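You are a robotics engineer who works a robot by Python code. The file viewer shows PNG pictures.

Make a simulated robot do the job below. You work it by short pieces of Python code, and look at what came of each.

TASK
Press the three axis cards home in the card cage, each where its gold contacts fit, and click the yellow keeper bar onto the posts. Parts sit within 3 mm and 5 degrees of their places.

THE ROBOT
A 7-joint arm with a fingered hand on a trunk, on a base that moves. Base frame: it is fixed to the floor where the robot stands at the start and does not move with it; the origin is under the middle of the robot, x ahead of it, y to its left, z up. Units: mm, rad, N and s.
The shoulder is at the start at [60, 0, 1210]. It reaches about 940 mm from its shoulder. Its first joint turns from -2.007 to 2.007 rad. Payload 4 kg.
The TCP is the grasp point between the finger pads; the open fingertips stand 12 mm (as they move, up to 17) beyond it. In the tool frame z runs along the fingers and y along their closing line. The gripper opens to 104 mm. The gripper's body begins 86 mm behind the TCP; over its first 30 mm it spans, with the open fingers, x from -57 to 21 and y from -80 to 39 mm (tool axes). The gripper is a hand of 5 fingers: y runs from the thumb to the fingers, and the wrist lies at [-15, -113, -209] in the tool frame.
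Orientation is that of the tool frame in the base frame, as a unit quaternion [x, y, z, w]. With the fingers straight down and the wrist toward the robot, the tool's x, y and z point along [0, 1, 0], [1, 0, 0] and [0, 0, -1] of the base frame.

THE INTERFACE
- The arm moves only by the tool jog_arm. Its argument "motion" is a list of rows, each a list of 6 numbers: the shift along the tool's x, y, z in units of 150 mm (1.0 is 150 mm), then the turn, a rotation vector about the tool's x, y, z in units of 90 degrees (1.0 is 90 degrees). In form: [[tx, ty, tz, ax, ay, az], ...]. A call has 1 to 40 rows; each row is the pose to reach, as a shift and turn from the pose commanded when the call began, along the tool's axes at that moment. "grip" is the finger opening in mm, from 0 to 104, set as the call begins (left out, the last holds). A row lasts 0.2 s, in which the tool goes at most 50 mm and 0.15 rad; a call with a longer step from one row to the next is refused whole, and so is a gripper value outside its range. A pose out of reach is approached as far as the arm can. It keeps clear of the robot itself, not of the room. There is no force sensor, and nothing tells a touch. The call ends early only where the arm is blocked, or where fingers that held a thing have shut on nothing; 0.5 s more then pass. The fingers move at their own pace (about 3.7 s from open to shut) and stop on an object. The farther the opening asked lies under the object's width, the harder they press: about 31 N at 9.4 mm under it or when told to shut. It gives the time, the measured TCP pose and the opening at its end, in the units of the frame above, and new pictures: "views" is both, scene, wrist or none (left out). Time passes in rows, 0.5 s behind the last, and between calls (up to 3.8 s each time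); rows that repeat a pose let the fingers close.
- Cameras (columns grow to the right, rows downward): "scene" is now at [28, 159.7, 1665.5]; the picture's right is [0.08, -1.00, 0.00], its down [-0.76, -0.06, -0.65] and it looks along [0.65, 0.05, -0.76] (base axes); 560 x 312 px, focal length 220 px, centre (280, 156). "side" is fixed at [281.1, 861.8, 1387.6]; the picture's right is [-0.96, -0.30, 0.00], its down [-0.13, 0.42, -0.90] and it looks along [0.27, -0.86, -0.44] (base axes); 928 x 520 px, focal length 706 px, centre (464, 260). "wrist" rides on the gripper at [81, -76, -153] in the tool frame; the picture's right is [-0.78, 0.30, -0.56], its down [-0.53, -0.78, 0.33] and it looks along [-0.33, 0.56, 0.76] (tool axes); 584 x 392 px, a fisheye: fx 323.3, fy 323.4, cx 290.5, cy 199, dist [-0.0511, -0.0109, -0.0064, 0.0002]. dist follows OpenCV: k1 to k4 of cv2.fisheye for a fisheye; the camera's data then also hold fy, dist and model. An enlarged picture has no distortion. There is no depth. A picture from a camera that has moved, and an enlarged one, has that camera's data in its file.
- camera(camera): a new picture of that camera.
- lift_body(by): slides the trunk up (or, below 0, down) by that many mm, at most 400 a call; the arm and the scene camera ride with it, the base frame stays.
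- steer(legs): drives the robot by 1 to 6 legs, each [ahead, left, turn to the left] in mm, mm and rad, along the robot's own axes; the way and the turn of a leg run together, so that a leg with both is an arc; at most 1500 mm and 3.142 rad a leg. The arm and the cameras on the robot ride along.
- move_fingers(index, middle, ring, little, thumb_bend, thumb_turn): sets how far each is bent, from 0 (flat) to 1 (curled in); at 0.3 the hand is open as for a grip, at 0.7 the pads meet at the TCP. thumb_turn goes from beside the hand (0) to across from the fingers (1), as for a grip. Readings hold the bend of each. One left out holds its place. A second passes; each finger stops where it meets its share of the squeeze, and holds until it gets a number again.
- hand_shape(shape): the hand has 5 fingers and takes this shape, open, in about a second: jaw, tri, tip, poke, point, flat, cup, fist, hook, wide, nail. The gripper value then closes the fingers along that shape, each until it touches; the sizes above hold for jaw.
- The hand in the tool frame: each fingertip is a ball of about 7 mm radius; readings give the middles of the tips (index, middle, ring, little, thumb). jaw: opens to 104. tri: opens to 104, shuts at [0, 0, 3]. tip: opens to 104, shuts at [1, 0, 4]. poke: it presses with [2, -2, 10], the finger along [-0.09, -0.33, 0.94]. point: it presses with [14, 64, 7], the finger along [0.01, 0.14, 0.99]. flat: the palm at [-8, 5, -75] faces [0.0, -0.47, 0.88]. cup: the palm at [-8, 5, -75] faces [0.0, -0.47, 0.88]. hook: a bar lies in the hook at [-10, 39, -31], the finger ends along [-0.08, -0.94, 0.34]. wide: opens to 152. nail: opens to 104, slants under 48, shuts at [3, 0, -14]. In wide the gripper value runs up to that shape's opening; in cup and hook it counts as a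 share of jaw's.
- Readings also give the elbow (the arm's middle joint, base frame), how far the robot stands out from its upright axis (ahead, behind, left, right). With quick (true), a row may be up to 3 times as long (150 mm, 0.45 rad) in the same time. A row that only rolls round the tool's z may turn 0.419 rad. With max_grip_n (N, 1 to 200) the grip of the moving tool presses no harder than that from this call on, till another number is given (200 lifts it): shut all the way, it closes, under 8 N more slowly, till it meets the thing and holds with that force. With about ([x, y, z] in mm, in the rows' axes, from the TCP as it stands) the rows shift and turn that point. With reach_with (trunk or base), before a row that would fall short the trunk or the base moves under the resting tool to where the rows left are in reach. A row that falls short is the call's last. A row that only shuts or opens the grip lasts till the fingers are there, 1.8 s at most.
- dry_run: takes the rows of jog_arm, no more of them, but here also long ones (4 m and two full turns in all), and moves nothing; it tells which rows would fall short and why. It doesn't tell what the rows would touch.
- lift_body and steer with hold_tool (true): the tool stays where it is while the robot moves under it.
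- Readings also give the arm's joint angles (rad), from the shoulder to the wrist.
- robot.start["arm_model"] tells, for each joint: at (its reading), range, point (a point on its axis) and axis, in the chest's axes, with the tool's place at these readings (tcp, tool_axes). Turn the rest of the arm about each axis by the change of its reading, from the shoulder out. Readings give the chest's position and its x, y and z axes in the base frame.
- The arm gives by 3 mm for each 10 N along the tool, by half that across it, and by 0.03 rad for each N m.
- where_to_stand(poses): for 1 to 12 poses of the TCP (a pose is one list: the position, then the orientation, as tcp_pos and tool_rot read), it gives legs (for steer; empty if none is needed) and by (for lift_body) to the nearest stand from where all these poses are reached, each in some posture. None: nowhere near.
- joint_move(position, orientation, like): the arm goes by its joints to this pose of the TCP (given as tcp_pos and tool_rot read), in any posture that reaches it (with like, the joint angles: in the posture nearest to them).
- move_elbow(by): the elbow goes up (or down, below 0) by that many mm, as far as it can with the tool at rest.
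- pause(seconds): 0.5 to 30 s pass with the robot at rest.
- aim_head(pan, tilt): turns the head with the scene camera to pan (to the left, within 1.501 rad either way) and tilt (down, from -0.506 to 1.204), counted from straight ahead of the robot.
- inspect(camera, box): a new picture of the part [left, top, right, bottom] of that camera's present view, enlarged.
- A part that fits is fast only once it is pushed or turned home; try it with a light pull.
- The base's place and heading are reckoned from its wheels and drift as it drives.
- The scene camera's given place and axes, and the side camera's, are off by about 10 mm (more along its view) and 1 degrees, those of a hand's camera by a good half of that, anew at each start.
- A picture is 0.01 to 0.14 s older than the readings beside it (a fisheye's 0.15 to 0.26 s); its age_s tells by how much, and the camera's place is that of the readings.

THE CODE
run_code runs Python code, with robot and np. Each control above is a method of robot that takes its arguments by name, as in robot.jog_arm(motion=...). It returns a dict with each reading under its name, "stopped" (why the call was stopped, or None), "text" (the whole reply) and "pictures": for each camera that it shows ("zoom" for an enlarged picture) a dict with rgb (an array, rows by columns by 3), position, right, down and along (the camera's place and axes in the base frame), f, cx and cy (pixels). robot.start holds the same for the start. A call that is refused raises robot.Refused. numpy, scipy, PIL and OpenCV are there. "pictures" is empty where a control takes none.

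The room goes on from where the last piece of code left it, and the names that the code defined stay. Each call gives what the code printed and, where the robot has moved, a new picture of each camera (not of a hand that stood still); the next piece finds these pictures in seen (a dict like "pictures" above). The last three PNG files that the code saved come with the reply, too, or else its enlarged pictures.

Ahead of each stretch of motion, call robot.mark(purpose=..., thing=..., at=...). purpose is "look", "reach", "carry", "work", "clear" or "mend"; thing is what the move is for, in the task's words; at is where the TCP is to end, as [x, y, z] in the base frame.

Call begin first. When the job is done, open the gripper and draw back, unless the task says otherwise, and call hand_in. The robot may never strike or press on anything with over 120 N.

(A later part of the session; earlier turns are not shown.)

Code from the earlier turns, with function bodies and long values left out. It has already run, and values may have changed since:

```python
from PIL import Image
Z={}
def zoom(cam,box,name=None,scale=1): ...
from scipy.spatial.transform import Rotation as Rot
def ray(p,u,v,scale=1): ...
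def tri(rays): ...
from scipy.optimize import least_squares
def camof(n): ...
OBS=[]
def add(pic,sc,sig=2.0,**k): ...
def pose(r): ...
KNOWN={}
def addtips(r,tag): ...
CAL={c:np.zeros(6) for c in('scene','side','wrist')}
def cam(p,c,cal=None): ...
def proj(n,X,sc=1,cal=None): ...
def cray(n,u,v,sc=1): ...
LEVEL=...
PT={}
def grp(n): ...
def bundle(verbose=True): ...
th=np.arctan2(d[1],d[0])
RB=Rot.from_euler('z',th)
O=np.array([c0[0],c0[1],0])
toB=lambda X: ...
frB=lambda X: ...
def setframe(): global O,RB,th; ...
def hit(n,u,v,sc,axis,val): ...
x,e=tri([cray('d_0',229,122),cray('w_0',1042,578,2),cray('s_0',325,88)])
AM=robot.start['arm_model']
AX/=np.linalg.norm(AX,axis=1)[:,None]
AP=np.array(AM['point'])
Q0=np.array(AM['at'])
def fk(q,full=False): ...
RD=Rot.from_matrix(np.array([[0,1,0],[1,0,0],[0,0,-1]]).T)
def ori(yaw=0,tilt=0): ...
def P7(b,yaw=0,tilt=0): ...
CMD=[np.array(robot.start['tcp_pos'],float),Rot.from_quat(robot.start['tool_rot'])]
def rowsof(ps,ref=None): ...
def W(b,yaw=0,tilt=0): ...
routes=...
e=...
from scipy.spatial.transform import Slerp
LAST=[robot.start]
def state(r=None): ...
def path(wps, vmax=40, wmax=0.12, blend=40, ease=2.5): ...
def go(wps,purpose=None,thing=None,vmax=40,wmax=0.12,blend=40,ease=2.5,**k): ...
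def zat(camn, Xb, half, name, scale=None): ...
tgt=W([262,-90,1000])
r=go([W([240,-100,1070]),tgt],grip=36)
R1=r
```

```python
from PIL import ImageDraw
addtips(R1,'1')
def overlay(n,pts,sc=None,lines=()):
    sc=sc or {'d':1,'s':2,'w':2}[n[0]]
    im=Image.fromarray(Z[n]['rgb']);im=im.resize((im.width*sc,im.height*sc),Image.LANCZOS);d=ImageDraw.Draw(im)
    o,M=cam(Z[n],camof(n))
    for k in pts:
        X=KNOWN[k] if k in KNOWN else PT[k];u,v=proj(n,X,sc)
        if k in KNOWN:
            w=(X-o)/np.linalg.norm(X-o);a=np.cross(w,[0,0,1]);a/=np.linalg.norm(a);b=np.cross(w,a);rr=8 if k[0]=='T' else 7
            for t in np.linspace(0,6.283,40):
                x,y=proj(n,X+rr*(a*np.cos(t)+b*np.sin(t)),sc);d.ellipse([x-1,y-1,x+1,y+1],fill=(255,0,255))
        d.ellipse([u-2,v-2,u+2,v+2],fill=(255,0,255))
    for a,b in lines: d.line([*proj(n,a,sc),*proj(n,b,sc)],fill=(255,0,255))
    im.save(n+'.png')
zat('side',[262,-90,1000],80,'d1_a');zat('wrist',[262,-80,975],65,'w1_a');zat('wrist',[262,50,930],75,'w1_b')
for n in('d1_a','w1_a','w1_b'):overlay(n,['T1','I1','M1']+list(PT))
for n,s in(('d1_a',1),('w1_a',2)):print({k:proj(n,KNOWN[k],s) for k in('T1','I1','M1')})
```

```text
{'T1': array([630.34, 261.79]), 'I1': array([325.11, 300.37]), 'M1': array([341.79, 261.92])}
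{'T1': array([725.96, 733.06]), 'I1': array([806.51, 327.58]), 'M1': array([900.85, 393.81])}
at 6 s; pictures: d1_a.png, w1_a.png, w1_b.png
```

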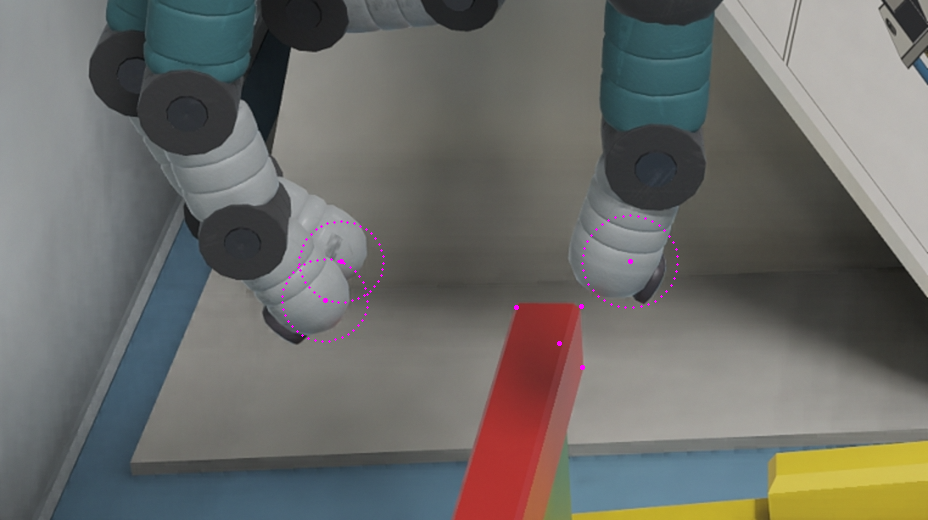

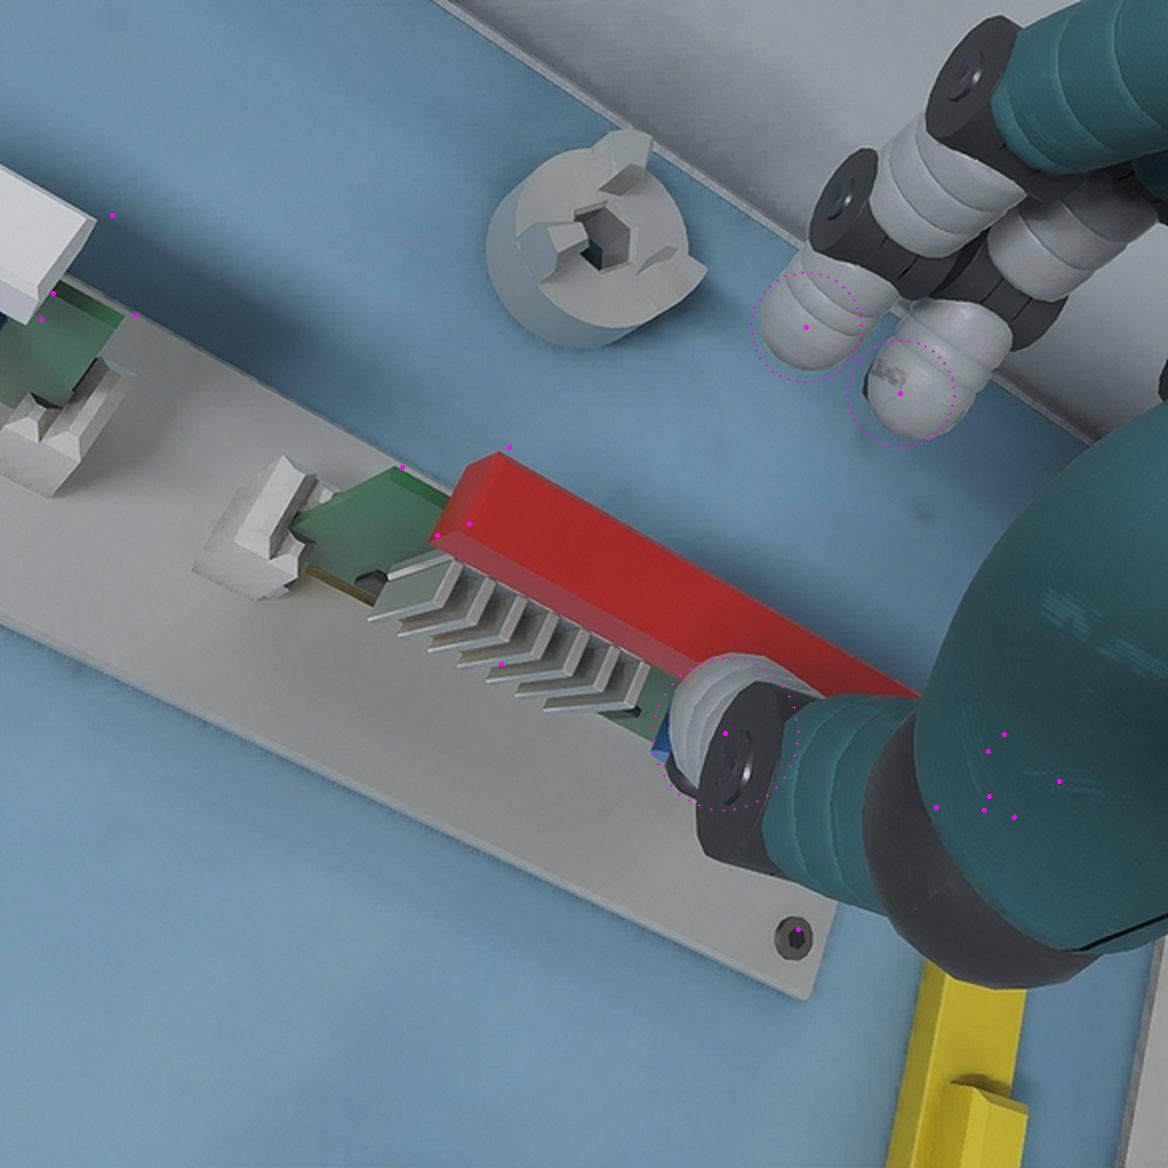

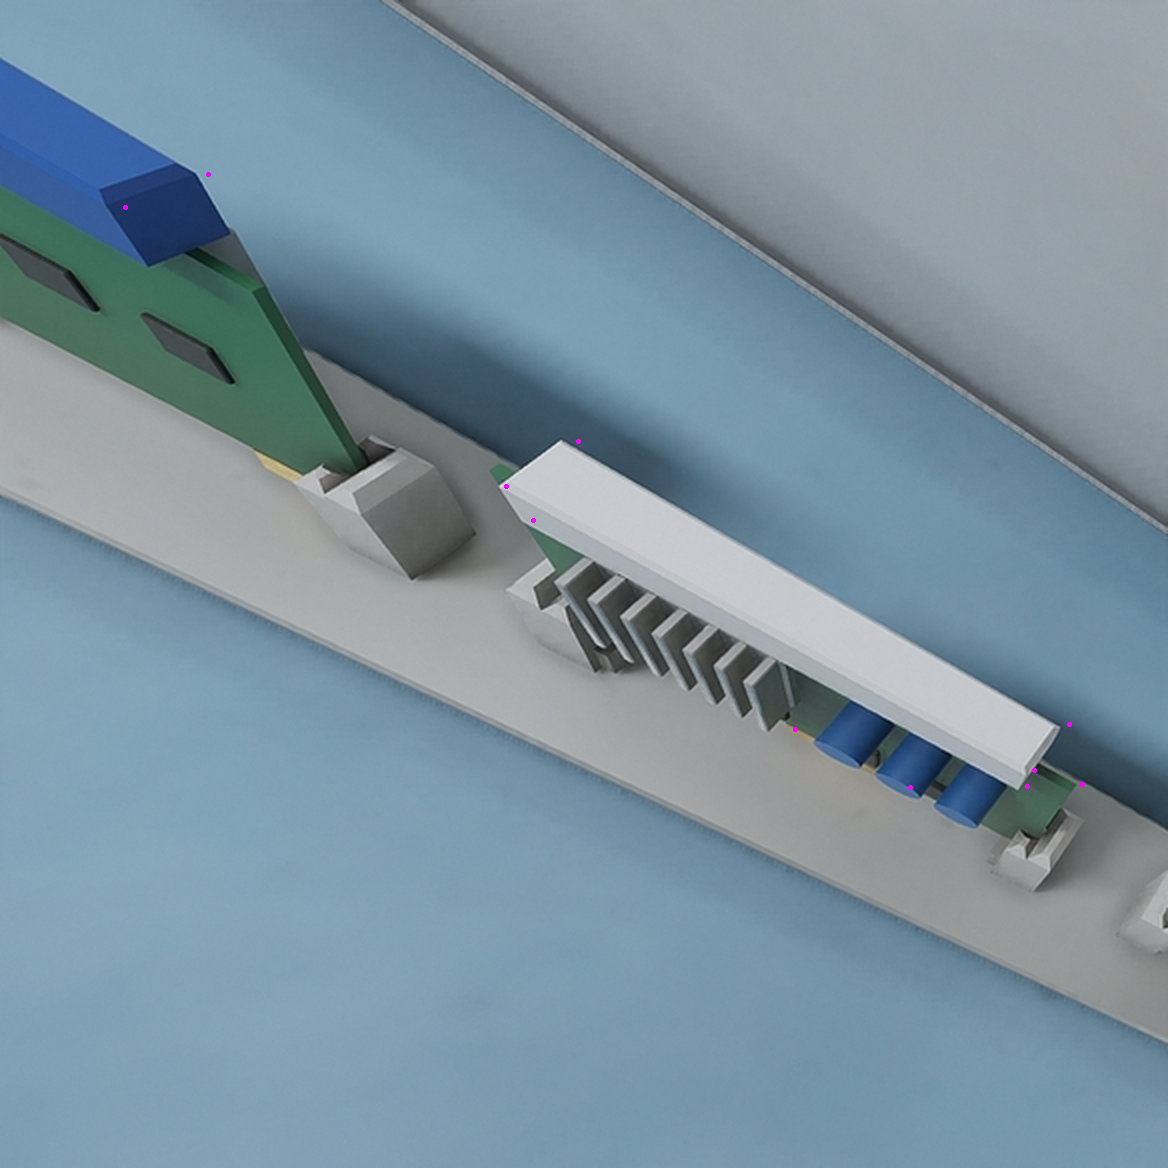

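```python
import re
HP={'0':robot.start,'1':R1};HE={}
add('d1_a',1,2.5,T1=(614,255),I1=(311,297),M1=(329,249))
add('w1_a',2,3,I1=(811,320),M1=(916,391));add('w1_a',2,5,T1=(735,720))
add('w1_a',2,3,rFL=(500,451),rNL=(459,524),rNLb=(428,540),rcL=(394,466),rscrN=(795,938),wFR=(95,219),wNRb=(24,324),wcR=(112,335))
add('w1_b',2,3,bFR=(195,173),bNR=(103,199),bNRb=(146,266),bcR=(253,292),wFL=(563,440),wNL=(499,487),wNLb=(523,521),wFR=(1059,728),wNRb=(1020,788),wcR=(1069,796))
def tagof(n): return re.match(r'[a-zA-Z](\d*)',n).group(1) or '0'
def hfix(tag,e):
    P,_=pose(HP[tag]);Rm=Rot.from_rotvec(e[3:]).as_matrix();return P,Rm,e[:3]
def camn(n,cal=None,he=None):
    c=camof(n);o,M=cam(Z[n],c,cal)
    if c=='wrist':
        t=tagof(n);e=(HE if he is None else he).get(t)
        if e is not None:
            P,Rm,d=hfix(t,e);o=P+d+Rm@(o-P);M=Rm@M
    return o,M
def proj(n,X,sc=1,cal=None,he=None):
    p=Z[n];o,M=camn(n,cal,he);q=(np.asarray(X,float)-o)@M
    return np.stack([(q[...,0]/q[...,2]*p['f']+p['cx'])*sc,(q[...,1]/q[...,2]*p['f']+p['cy'])*sc],-1)
def cray(n,u,v,sc=1):
    p=Z[n];o,M=camn(n);d=M@np.array([(u/sc-p['cx'])/p['f'],(v/sc-p['cy'])/p['f'],1]);return o,d/np.linalg.norm(d)
def tipw(n,he=None):
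    t=n[1:];e=(HE if he is None else he).get(t,np.zeros(6));P,Rm,d=hfix(t,e);return P+d+Rm@(KNOWN[n]-P)
def bundle(verbose=True):
    from collections import defaultdict
    by=defaultdict(list)
    for o in OBS: by[o[2]].append(o)
    names=[n for n in by if n not in KNOWN and len({'w'+tagof(o[0]) if o[0][0]=='w' else o[0][0] for o in by[n]})>1]
    X0=np.array([tri([cray(o[0],o[3],o[4],o[1]) for o in by[n]])[0] for n in names])
    cs=list(CAL);idx={n:i for i,n in enumerate(names)};tags=list(HP);N=18+6*len(tags)
    obs=[o for o in OBS if o[2] in idx or o[2] in KNOWN]
    pics=sorted({o[0] for o in obs});po={k:[o for o in obs if o[0]==k] for k in pics}
    sig={'scene':[7,7,12,.012,.012,.012],'side':[7,7,12,.012,.012,.012],'wrist':[4,4,6,.007,.007,.007]}
    def res(x,det=False):
        cal={c:x[6*i:6*i+6] for i,c in enumerate(cs)};he={t:x[18+6*i:24+6*i] for i,t in enumerate(tags)};X=x[N:].reshape(-1,3);r=[];D=[]
        for k in pics:
            Wp=np.array([tipw(o[2],he) if o[2] in KNOWN else X[idx[o[2]]] for o in po[k]])
            e=proj(k,Wp,po[k][0][1],cal[camof(k)],he)-np.array([o[3:5] for o in po[k]])
            r.append((e/np.array([o[5] for o in po[k]])[:,None]).ravel())
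            if det: D+= [(k,o[2],ee,o[5]) for o,ee in zip(po[k],e)]
        for c in cs: r.append(cal[c]/sig[c])
        for t in tags: r.append(he[t]/[.8,.8,.8,.002,.002,.002])
        for L in LEVEL:
            z=np.array([X[idx[n],2] for n in L if n in idx]);r.append((z-z.mean())/0.15)
        return D if det else np.concatenate(r)
    s=least_squares(res,np.concatenate([CAL[c] for c in cs]+[HE.get(t,np.zeros(6)) for t in tags]+[X0.ravel()]),loss='soft_l1',x_scale='jac',max_nfev=40)
    for i,c in enumerate(cs): CAL[c]=s.x[6*i:6*i+6]
    for i,t in enumerate(tags): HE[t]=s.x[18+6*i:24+6*i]
    for n in names: PT[n]=s.x[N+3*idx[n]:N+3+3*idx[n]]
    C=np.linalg.pinv(s.jac.T@s.jac);sd=np.sqrt(np.diag(C))
    for c in cs: print(c,CAL[c][:3],np.degrees(CAL[c][3:]))
    for t in tags: print('hand',t,RB.inv().apply(HE[t][:3]),np.degrees(RB.inv().apply(HE[t][3:])))
    print('cost',s.cost,len(s.fun),'sd pinF',sd[N+3*idx['pinF']:N+3+3*idx['pinF']])
    if verbose:
        for d in res(s.x,True):
            if np.abs(d[2]).max()>2*d[3]: print('  big',d)
bundle();setframe()
def handles(cs='rwb'):
    for c in cs:
        q=np.array([toB(PT[c+k]) for k in('NL','FL','NR','FR')]);d=q[0]+q[1]-q[2]-q[3];print(c,q.mean(0),np.degrees(np.arctan2(-d[0],d[1])),toB(PT[c+'NRb']),toB(PT[c+'cR']))
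handles();state()
```

```text
scene [ 0.64 -0.19 -0.23] [-0.13  0.79  0.33]
side [ 0.09 -0.84 -1.47] [-0.21  0.46 -0.08]
wrist [3.06 1.98 3.53] [ 0.3   0.01 -0.18]
hand 0 [-0.24  0.01 -0.21] [-0.    0.02 -0.01]
hand 1 [ 0.25 -0.    0.19] [0.   0.02 0.05]
cost 66.27497135517207 339 sd pinF [0.89 0.9  0.89]
  big ('d1_a', 'M1', array([0.05, 7.19]), 2.5)
  big ('d_c3', 'sFb', array([-5.76, -0.32]), 2.0)
  big ('d_r2', 'wNL', array([-3.98, -1.39]), 1.5)
  big ('d_r2', 'wFR', array([0.48, 3.4 ]), 1.5)
  big ('s_cage', 'pinN', array([-1.21, -5.86]), 2.0)
  big ('s_cage', 'sFa', array([2.32, 6.98]), 2.0)
  big ('s_cage', 'sMb', array([1.33, 7.06]), 2.0)
  big ('s_cage', 'sNb', array([-0.75,  5.23]), 2.0)
  big ('s_white', 'wcR', array([4.46, 2.13]), 2.0)
  big ('w0_a', 'wFR', array([-0.96,  4.04]), 2.0)
  big ('w0_a', 'wcR', array([-4.55, -0.26]), 2.0)
  big ('w0_b', 'rNL', array([-1.36, -4.29]), 2.0)
  big ('w0_c', 'sFa', array([ 0.45, -4.11]), 2.0)
  big ('w1_a', 'M1', array([-8.44, -2.5 ]), 3)
  big ('w_0', 'bFR', array([1.28, 4.58]), 2.0)
[465.54 148.36 979.01] 22.926127053536295
r [ 260.86 -110.21  958.83] -0.36500622081348655 [ 255.83 -156.55  945.65] [ 261.08 -165.17  946.69]
w [261.05  39.75 958.87] 0.018741724468292278 [255.86  -6.29 945.74] [259.33 -15.43 948.09]
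b [269.63 189.51 958.87] -0.3503355036344929 [262.63 143.92 946.51] [268.1  134.48 947.14]
t 5.6 tcpB [ 262.31  -91.57 1002.  ] yaw,aboutV,aboutU [-0.34 -0.03 -0.25] grip 34.8 stopped None
  tips [[7.9, 24.7, 4.1], [-8.5, 24.6, 4.8], [-25.1, -7.3, -54.7], [-36.4, -9.2, -62.5], [-0.2, -25.8, 3.0]] 
  q [-0.143, 1.002, 0.079, 1.127, 0.188, 0.386, -0.386] chest [2.9, 0.6, 1209.1] base [-3.3, 1.4, -0.002]
at 6 s; pictures: none, as the robot has not moved
```

```python
def grip(w,**k):
    r=robot.jog_arm(motion=[[0]*6],grip=w,**k);LAST[0]=r;state(r);return r
go([W([260.9,-94,956],-0.2)],'reach','red axis card',vmax=20)
R2=grip(0)
HP['2']=R2;addtips(R2,'2')
zat('side',[262,-90,950],80,'d2_a');zat('wrist',[262,-80,945],55,'w2_a');zat('scene',[262,-105,935],110,'s2_a')
```

```text
5 rows
t 7.3 tcpB [262.63 -93.88 954.5 ] yaw,aboutV,aboutU [-0.24 -0.03  0.16] grip 34.8 stopped None
  tips [[7.9, 24.7, 4.1], [-8.5, 24.6, 4.8], [-25.1, -7.3, -54.7], [-36.4, -9.2, -62.5], [-0.2, -25.8, 3.0]] 
  q [-0.117, 1.089, 0.113, 1.122, 0.188, 0.309, -0.419] chest [3.0, 0.6, 1209.1] base [-3.3, 1.4, -0.002]
t 9.4 tcpB [262.28 -93.95 954.7 ] yaw,aboutV,aboutU [-0.34 -0.29  0.19] grip 3.5 stopped None
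  tips [[9.9, 8.0, 3.8], [-7.1, 7.7, 3.0], [-25.1, -7.2, -62.3], [-36.3, -8.3, -67.1], [0.6, -11.8, 3.7]] 
  q [-0.119, 1.087, 0.112, 1.122, 0.19, 0.305, -0.417] chest [3.2, 0.5, 1209.1] base [-3.3, 1.4, -0.002]
at 9 s; pictures: scene, wrist, side, d2_a.png, w2_a.png, s2_a.png
```

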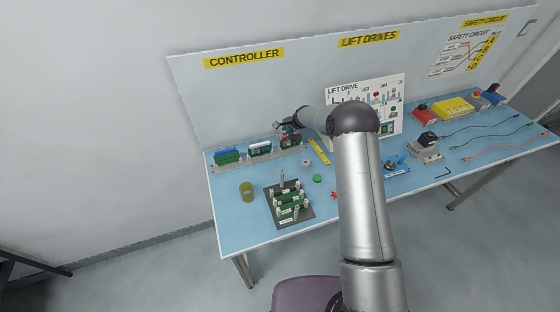

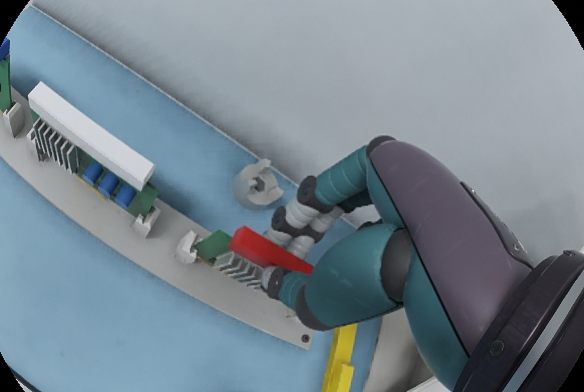

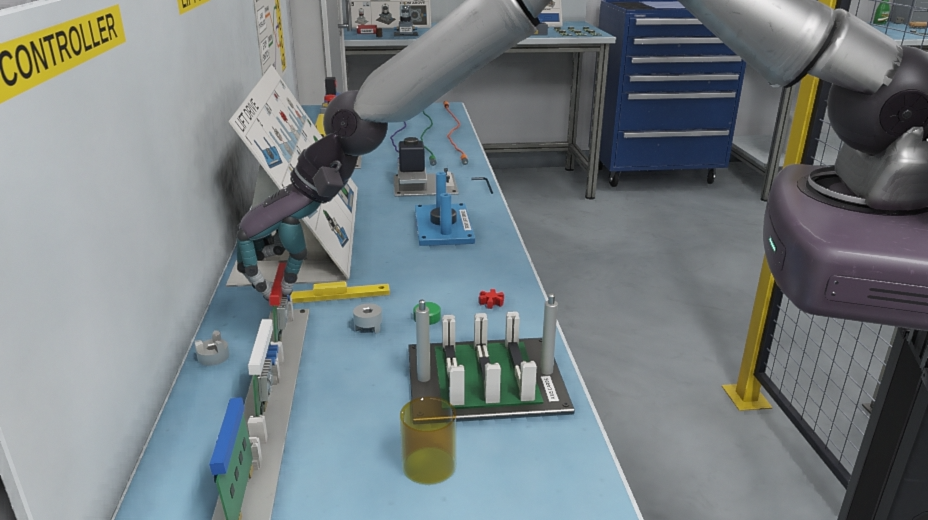

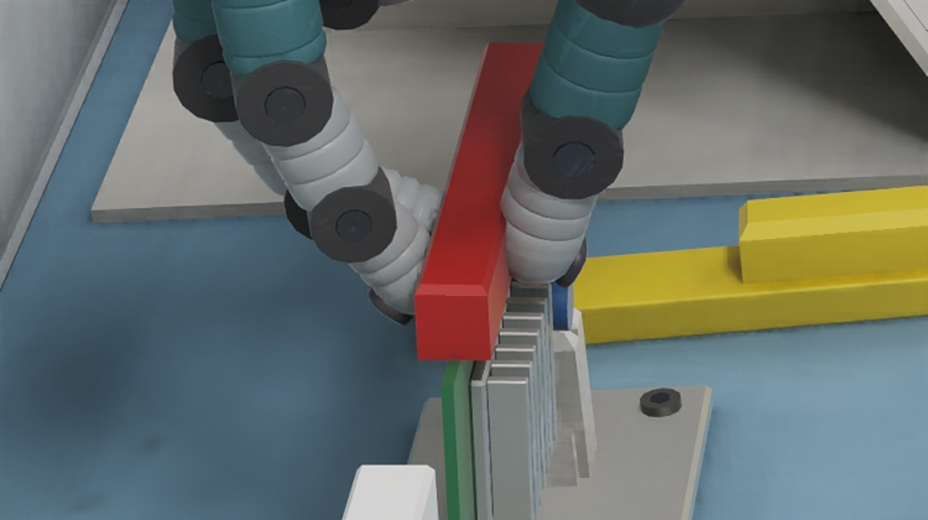

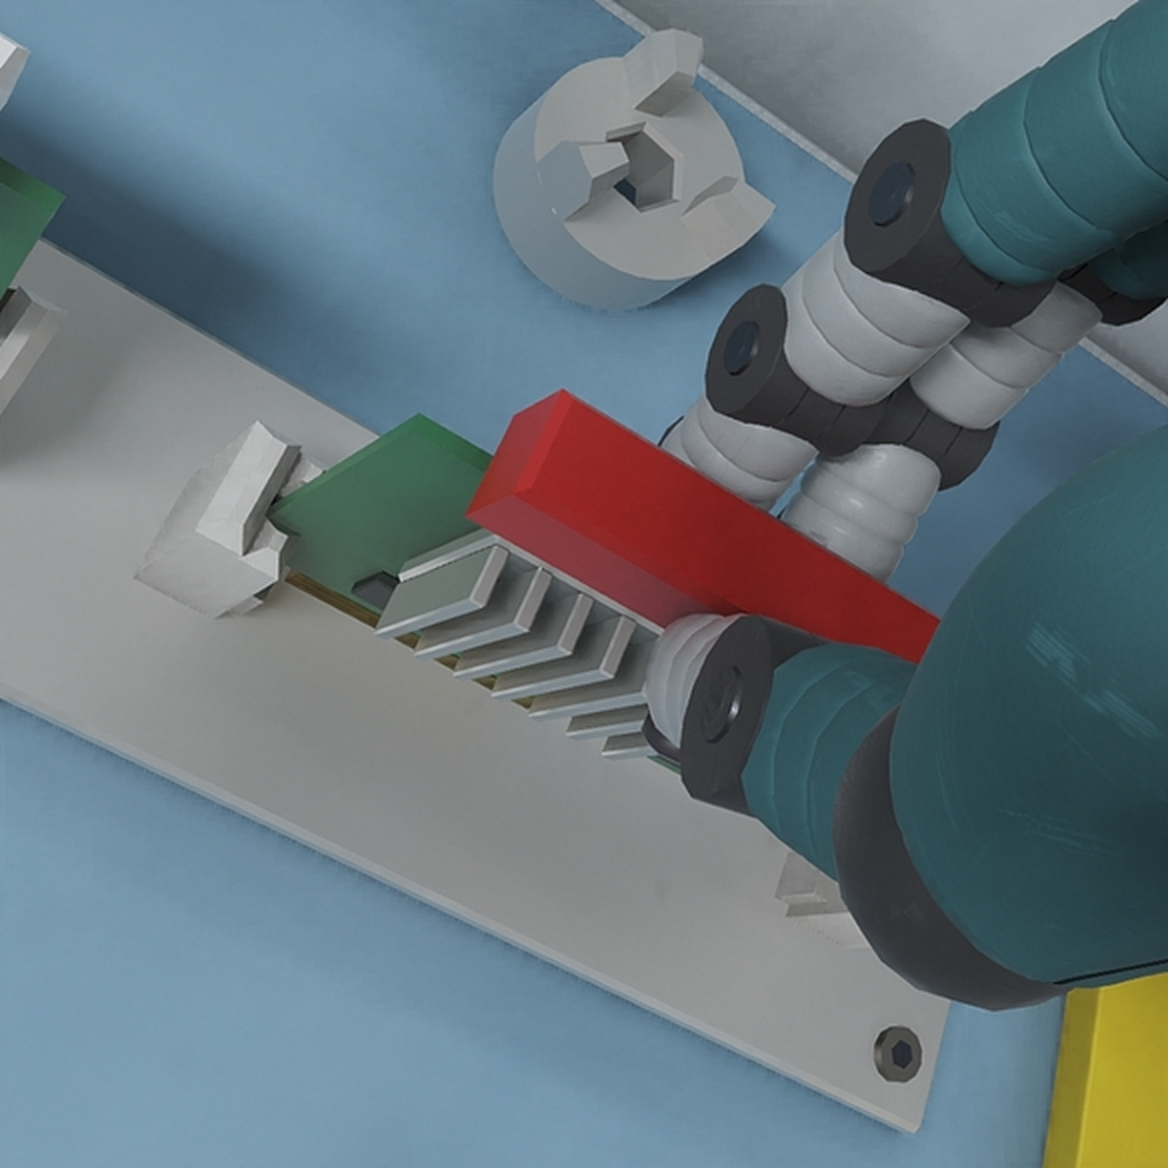

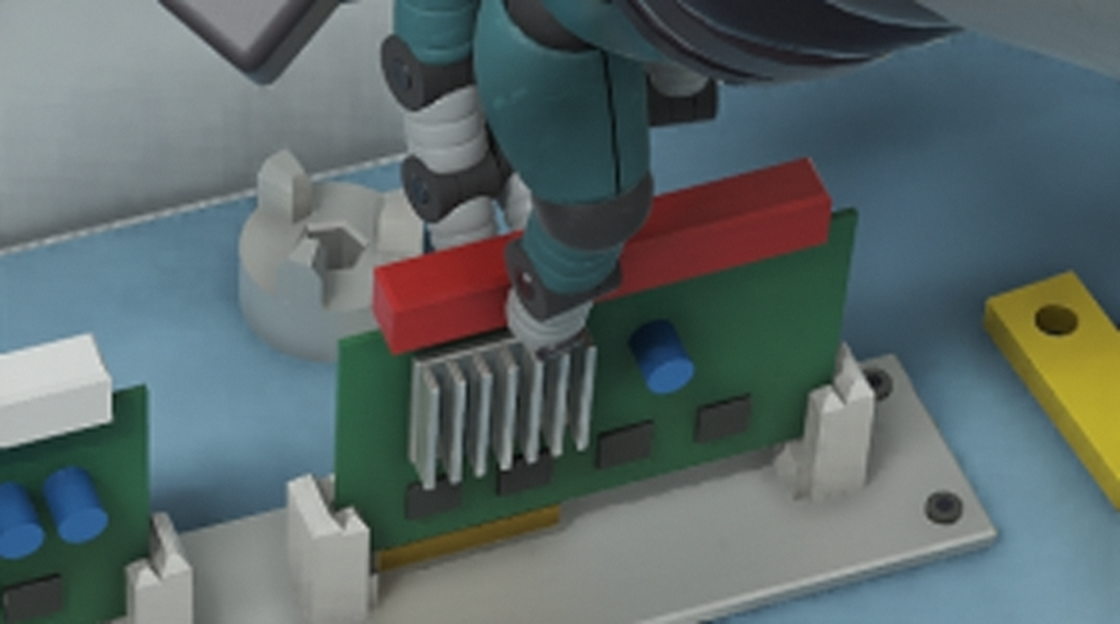

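```python
zat('side',[262,-85,952],45,'d2_b')
overlay('d2_b',['T2','I2','M2','rNL','rFL','rNLb','rscrN']);overlay('w2_a',['T2','I2','M2','rNL','rFL','rNLb','rscrN'])
print({k:toB(KNOWN[k]) for k in('T2','I2','M2')},R2['bend'])
print(R2['text'])
for nm,a in {'DIP':[cray('d2_a',352,225),cray('w2_a',740,347,2)],'PIP':[cray('d2_a',284,103),cray('w2_a',890,193,2)],'IP':[cray('d2_a',573,159),cray('w2_a',717,704,2)],'DIP1':[cray('d1_a',242,243),cray('w1_a',838,198,2)],'PIP1':[cray('d1_a',186,113),cray('w1_a',963,74,2)],'IP1':[cray('d1_a',655,168),cray('w1_a',729,765,2)]}.items():
    x,e=tri(a);print(nm,toB(x),e)
print({k:toB(KNOWN[k]) for k in('T1','I1','M1')})
```

```text
{'T2': array([250.5 , -93.26, 950.94]), 'I2': array([270.36, -84.08, 950.97]), 'M2': array([ 269.95, -101.08,  951.71])} [0.68, 0.69, 0.99, 1.0, 0.66, 1.0]
t: 9.4
tcp_pos: [743.7, 164.0, 954.7]
tool_rot: [0.555, 0.832, 0.003, 0.0]
grip_width: 3.5
shape: tri
bend: [0.68, 0.69, 0.99, 1.0, 0.66, 1.0]
fingertips: [[9.9, 8.0, 3.8], [-7.1, 7.7, 3.0], [-25.1, -7.2, -62.3], [-36.3, -8.3, -67.1], [0.6, -11.8, 3.7]]
joint angles: [-0.119, 1.087, 0.112, 1.122, 0.19, 0.305, -0.417]
elbow: [369.5, 33.6, 1373.4]
joints allow a turn about the tool's z of: [1.745, -1.047]
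trunk travel left (down, up): [-790.0, 200.0]
robot x, y, heading: [-3.3, 1.4, -0.002]
stands out: [795.0, 276.0, 276.0, 276.0]
chest position: [3.2, 0.5, 1209.1]
chest axes: [[1.0, -0.0001, -0.0024], [0.0001, 1.0, -0.0009], [0.0024, 0.0009, 1.0]]
head pan, tilt: [0.077, 0.866]
DIP [276.88 -76.18 965.69] [0.8, 0.8]
PIP [284.96 -74.8  989.83] [0.8, 0.8]
IP [240.01 -83.2  972.96] [0.8, 0.8]
DIP1 [ 295.31  -74.69 1012.41] [0.2, 0.2]
PIP1 [ 300.7   -72.64 1037.38] [0.3, 0.3]
IP1 [ 227.23  -82.27 1019.88] [0.2, 0.2]
{'T1': array([236.51, -91.63, 998.99]), 'I1': array([287.05, -83.83, 997.88]), 'M1': array([ 286.86, -100.23,  997.25])}
at 9 s; pictures: d2_b.png, w2_a.png
```

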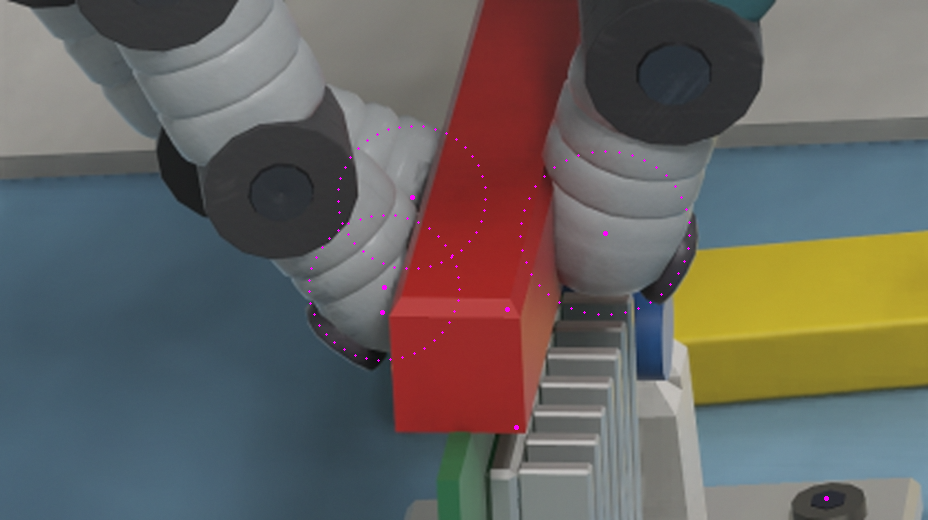

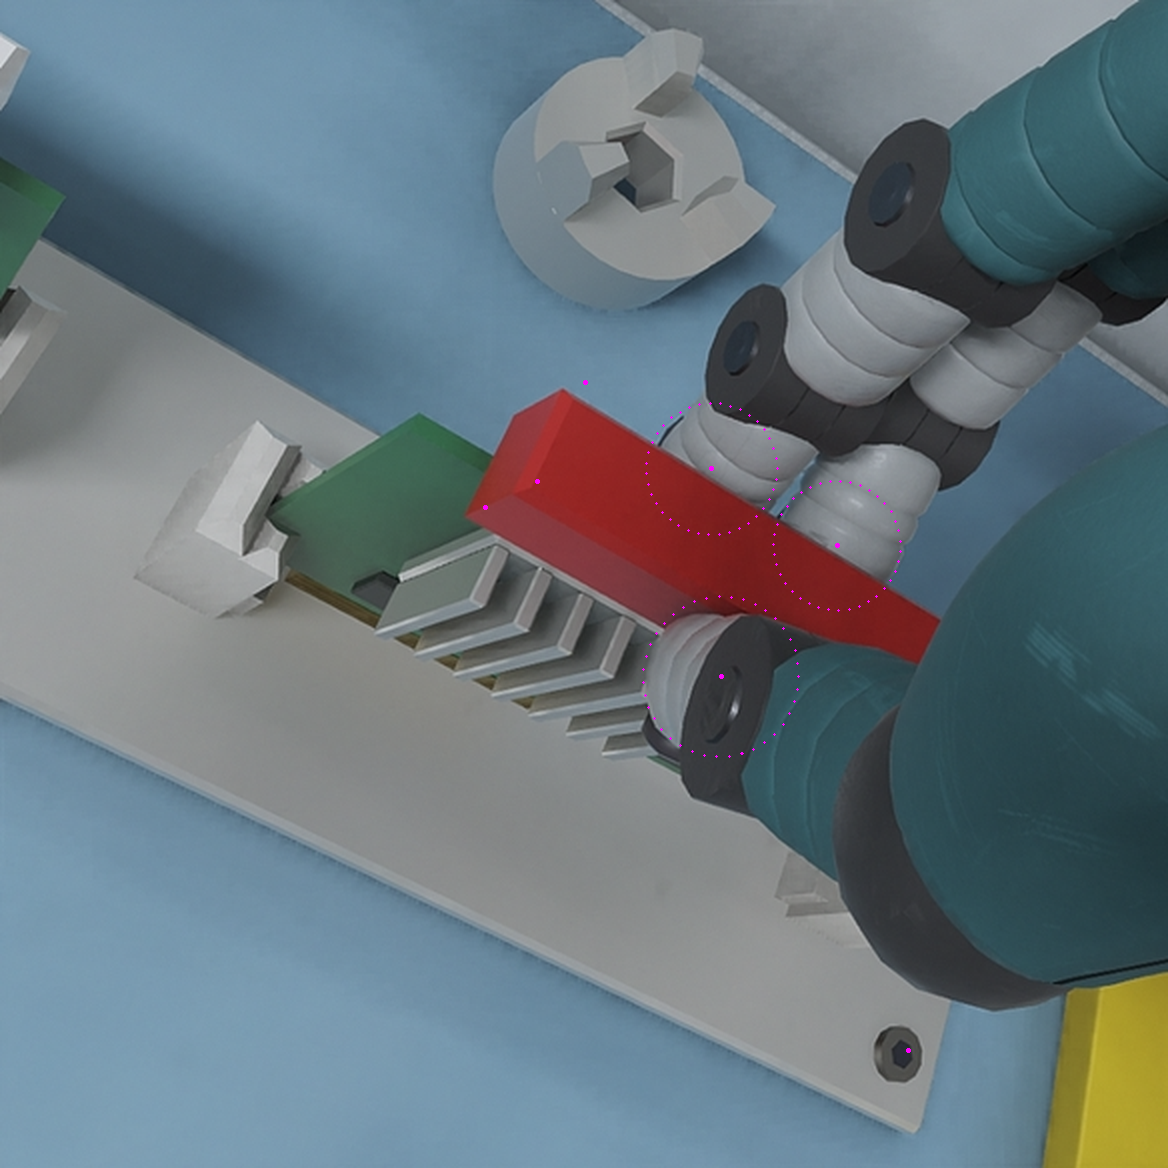

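```python
# estimate of the commanded pose: near the measured one, less the known tracking error
CMD=[pose(R2)[0]-RB.apply([0.2,0,0.6]),pose(R2)[1]]
def path2(wps,**k):
    keep=LAST[0];LAST[0]={'tcp_pos':CMD[0],'tool_rot':CMD[1].as_quat()}
    try: return path(wps,**k)
    finally: LAST[0]=keep
def go(wps,purpose=None,thing=None,vmax=40,wmax=0.12,blend=40,ease=2.5,pre=(),**k):
    ref=list(CMD);ps=list(pre)
    if ps: CMD[:]=ps[-1]
    if wps: ps+=path2(wps,vmax=vmax,wmax=wmax,blend=blend,ease=ease)
    CMD[:]=ref
    if purpose: robot.mark(purpose=purpose,thing=thing,at=[float(x) for x in ps[-1][0]])
    r=robot.jog_arm(motion=rowsof(ps,ref),**k);LAST[0]=r;CMD[:]=ps[-1]
    if r['stopped']: print('!!',r['text']);CMD[:]=pose(r)
    print(len(ps),'rows; cmdB',toB(CMD[0]));state(r);return r
def rel(du=0,dv=0,dz=0,rot=(0,0,0)):
    return (CMD[0]+RB.apply([du,dv,dz]),Rot.from_rotvec(RB.apply(np.radians(rot)))*CMD[1])
def reg(tag,r=None):
    r=r or LAST[0];HP[tag]=r;addtips(r,tag)
R3=go([rel(dz=140),W([-40,16,1100]),W([-40,16,1075])],'carry','red axis card',pre=[rel(dz=z) for z in(3,10,20,32)],ease=1.8)
reg('3')
zat('side',[-42,0,1030],120,'d3_a');zat('wrist',[-42,20,1020],75,'w3_a');zat('scene',[-42,0,1020],110,'s3_a')
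```

```text
!! t: 12.6
tcp_pos: [539.9, 153.4, 1100.1]
tool_rot: [0.551, 0.834, -0.001, -0.004]
grip_width: 0.2
shape: tri
bend: [0.69, 0.72, 0.98, 0.99, 0.72, 1.0]
fingertips: [[8.9, 4.7, 4.5], [-10.6, -0.1, 2.2], [-24.7, -7.3, -59.3], [-35.9, -7.0, -65.8], [1.6, -1.9, 1.7]]
joint angles: [-0.113, 0.37, 0.152, 1.909, 0.213, 0.237, -0.356]
elbow: [185.3, 11.4, 1537.2]
joints allow a turn about the tool's z of: [3.316, -3.316]
trunk travel left (down, up): [-790.0, 200.0]
robot x, y, heading: [-3.3, 1.4, -0.002]
stands out: [590.0, 276.0, 276.0, 276.0]
chest position: [1.6, 0.9, 1209.4]
chest axes: [[1.0, 0.0, -0.0013], [0.0, 1.0, -0.0009], [0.0013, 0.0009, 1.0]]
head pan, tilt: [0.077, 0.866]
stopped in row 13: the held thing left the tool; the commanded pose is now the measured one
17 rows; cmdB [  70.45  -24.32 1100.1 ]
t 12.6 tcpB [  70.45  -24.32 1100.1 ] yaw,aboutV,aboutU [0.17 0.35 0.32] grip 0.2 stopped stopped in row 13: the held thing left the tool; the commanded pose is now the measured one
  tips [[8.9, 4.7, 4.5], [-10.6, -0.1, 2.2], [-24.7, -7.3, -59.3], [-35.9, -7.0, -65.8], [1.6, -1.9, 1.7]] 
  q [-0.113, 0.37, 0.152, 1.909, 0.213, 0.237, -0.356] chest [1.6, 0.9, 1209.4] base [-3.3, 1.4, -0.002]
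at 13 s; pictures: scene, wrist, side, d3_a.png, w3_a.png, s3_a.png
```

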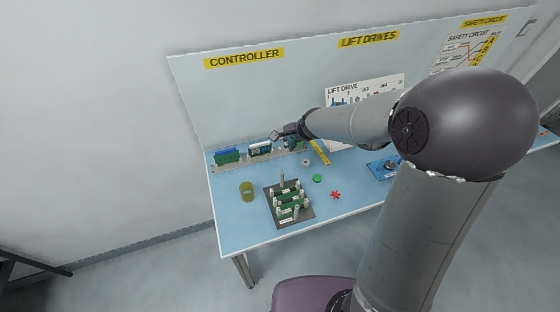

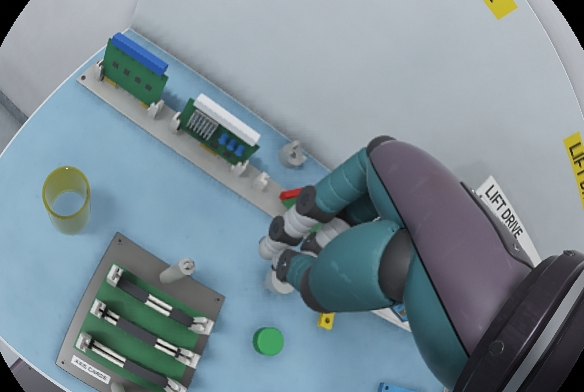

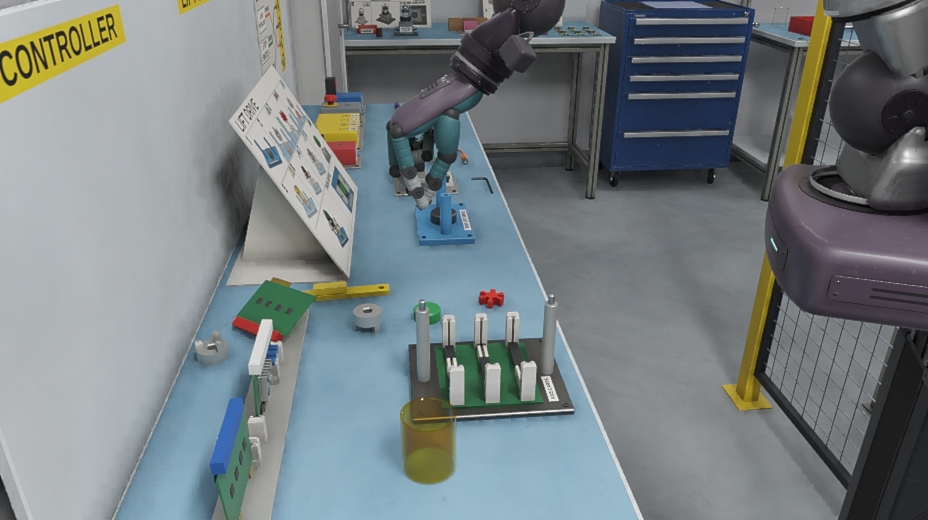

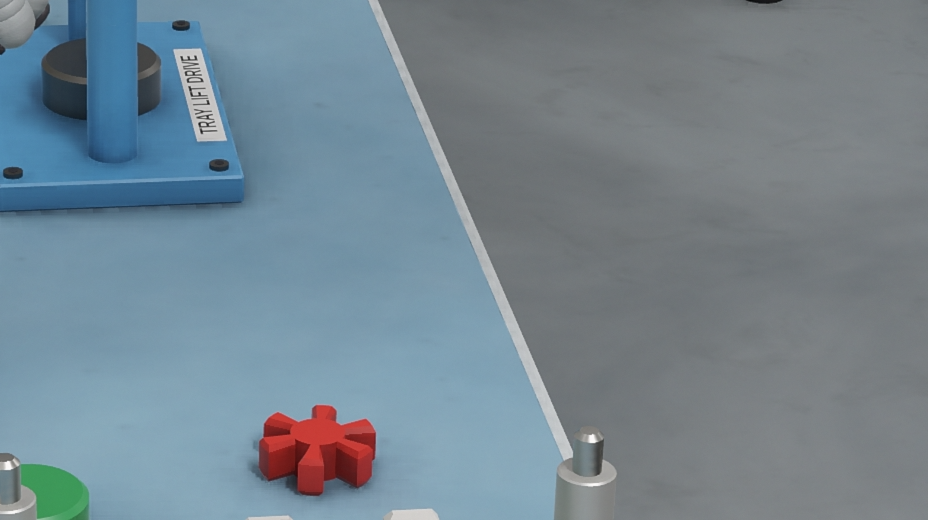

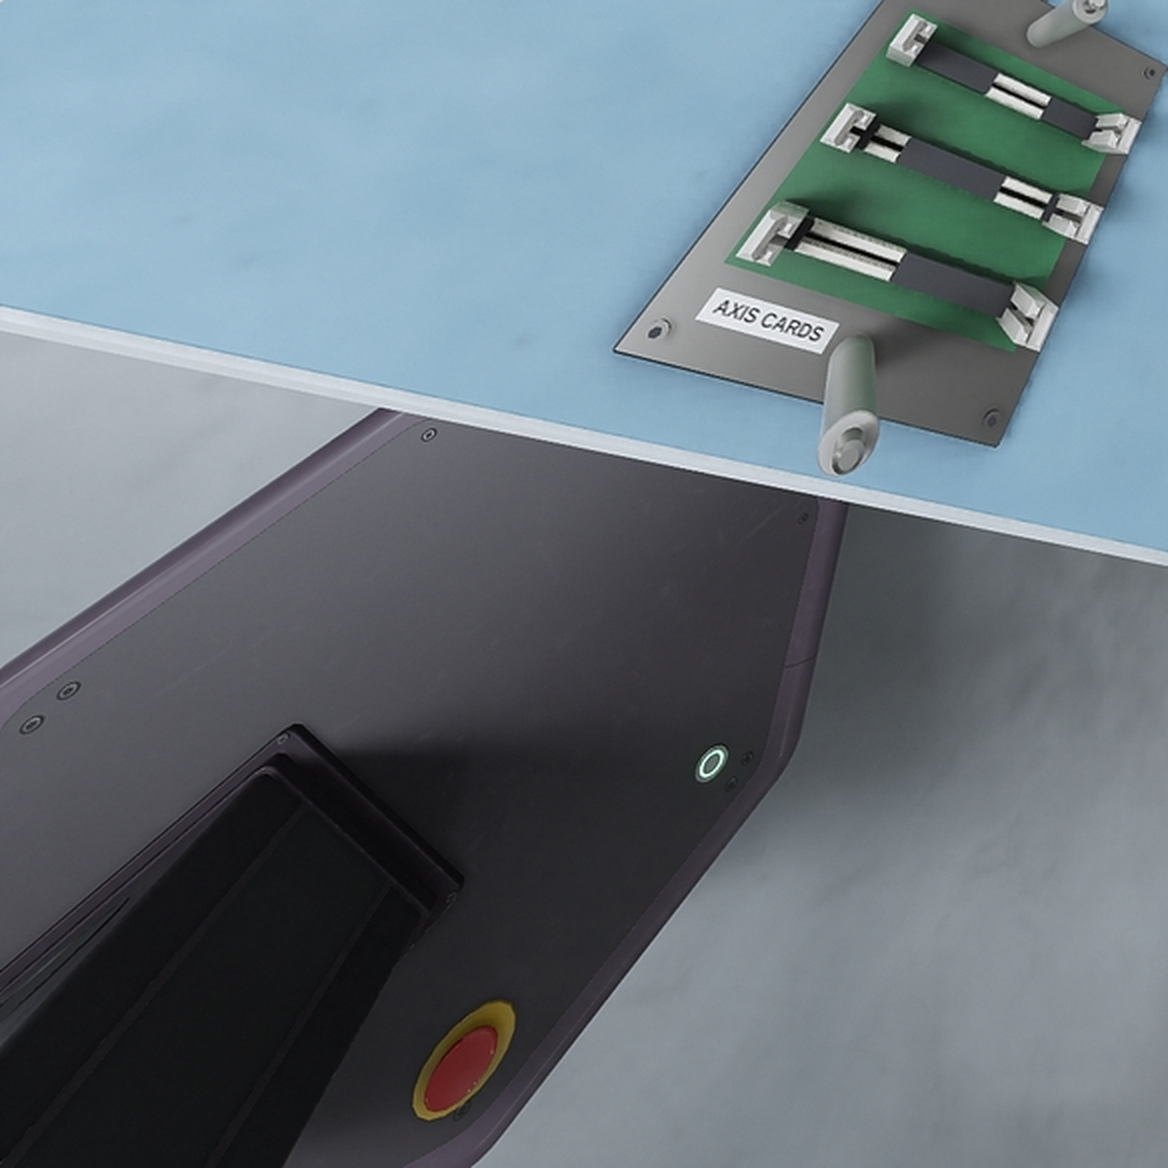

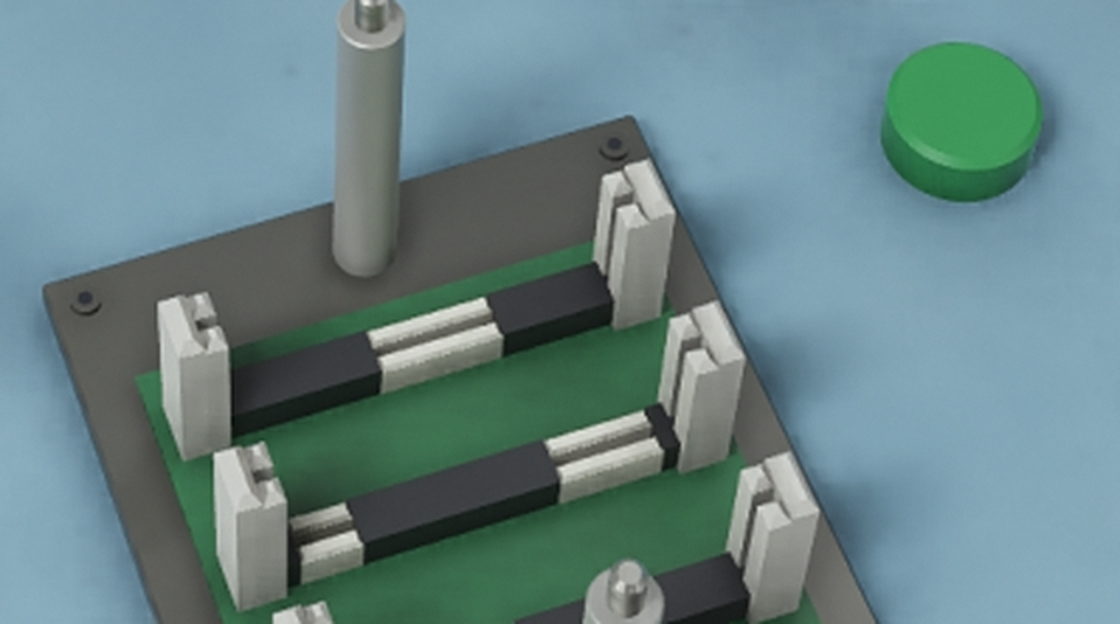

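```python
zat('side',[280,-165,885],85,'d3_a');zat('wrist',[280,-150,885],100,'w3_b');zat('scene',[280,-165,885],130,'s3_b')
```

```text
at 13 s; pictures: d3_a.png, w3_b.png, s3_b.png
```

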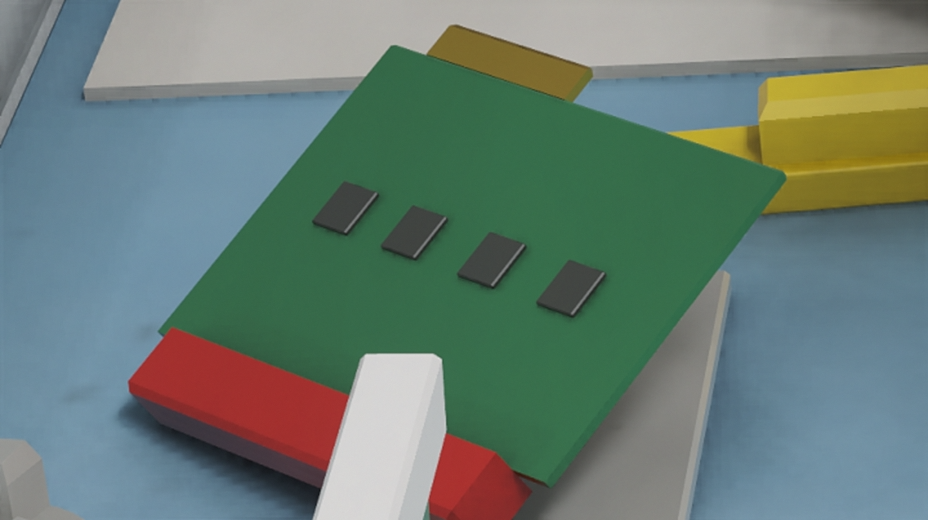

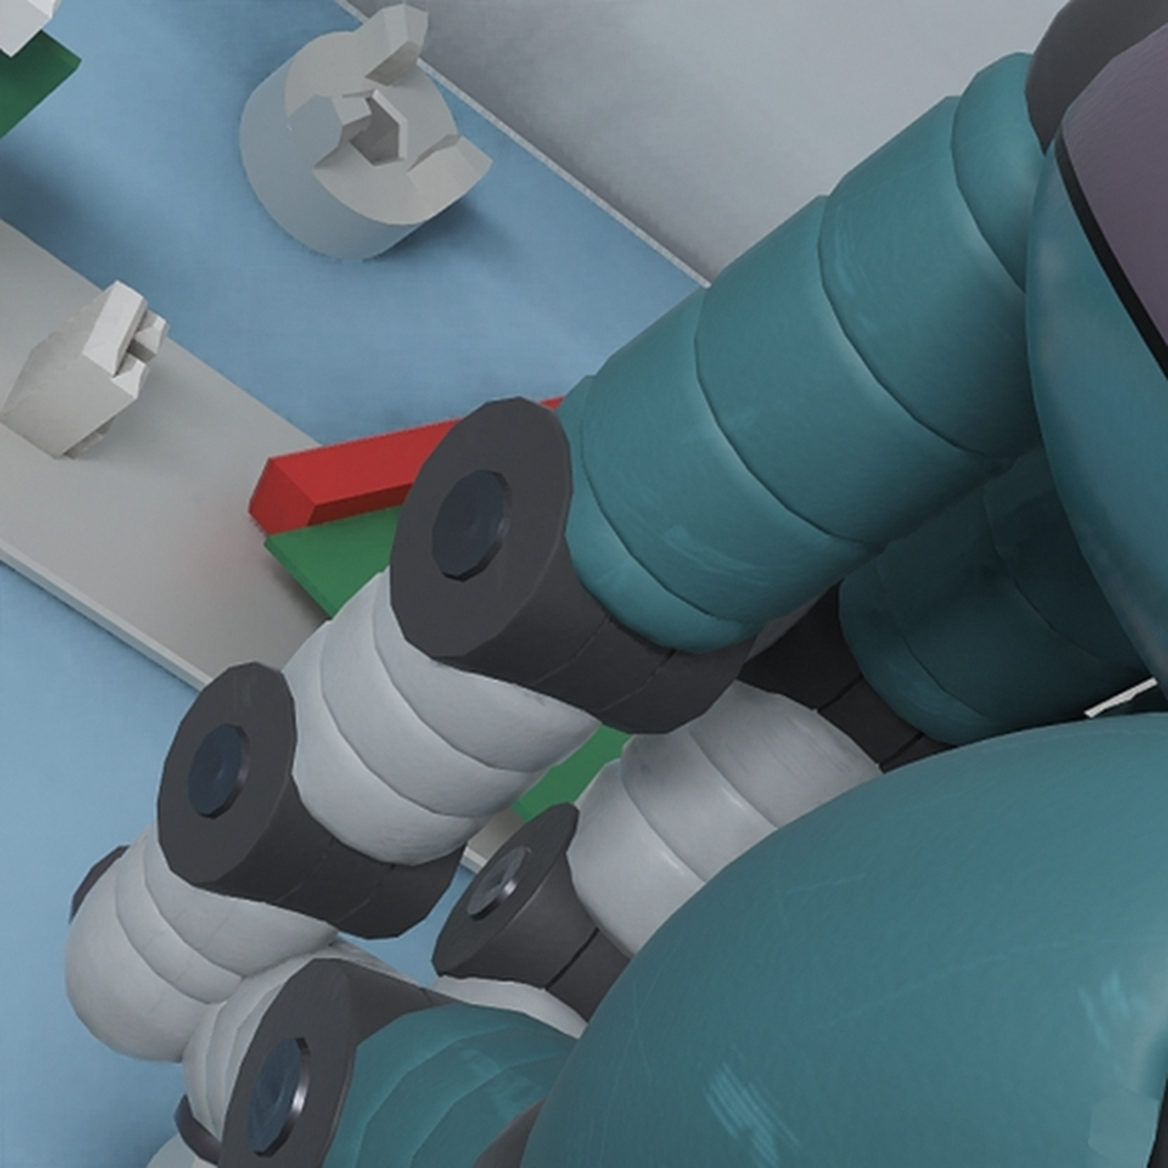

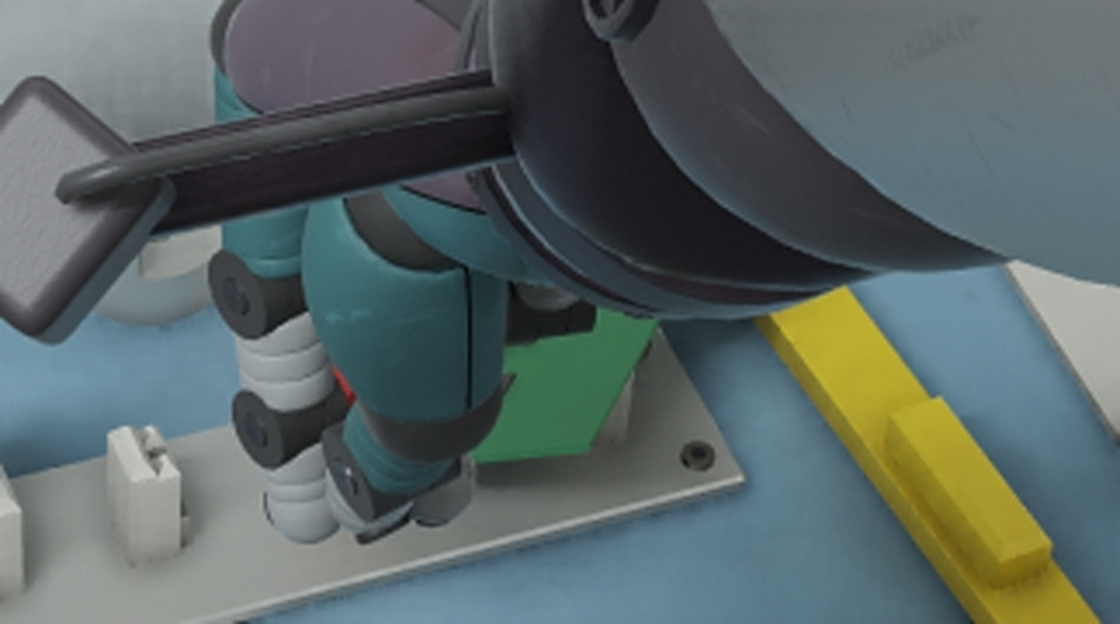

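```python
zat('wrist',[10,0,900],110,'w3_c');overlay('w3_c',list(PT))
zat('wrist',[262,110,930],140,'w3_d');overlay('w3_d',list(PT))
zat('side',[220,-220,870],120,'d3_b');overlay('d3_b',['holeN','holeF','bar1','bar2'])
```

```text
at 13 s; pictures: w3_c.png, w3_d.png, d3_b.png
```

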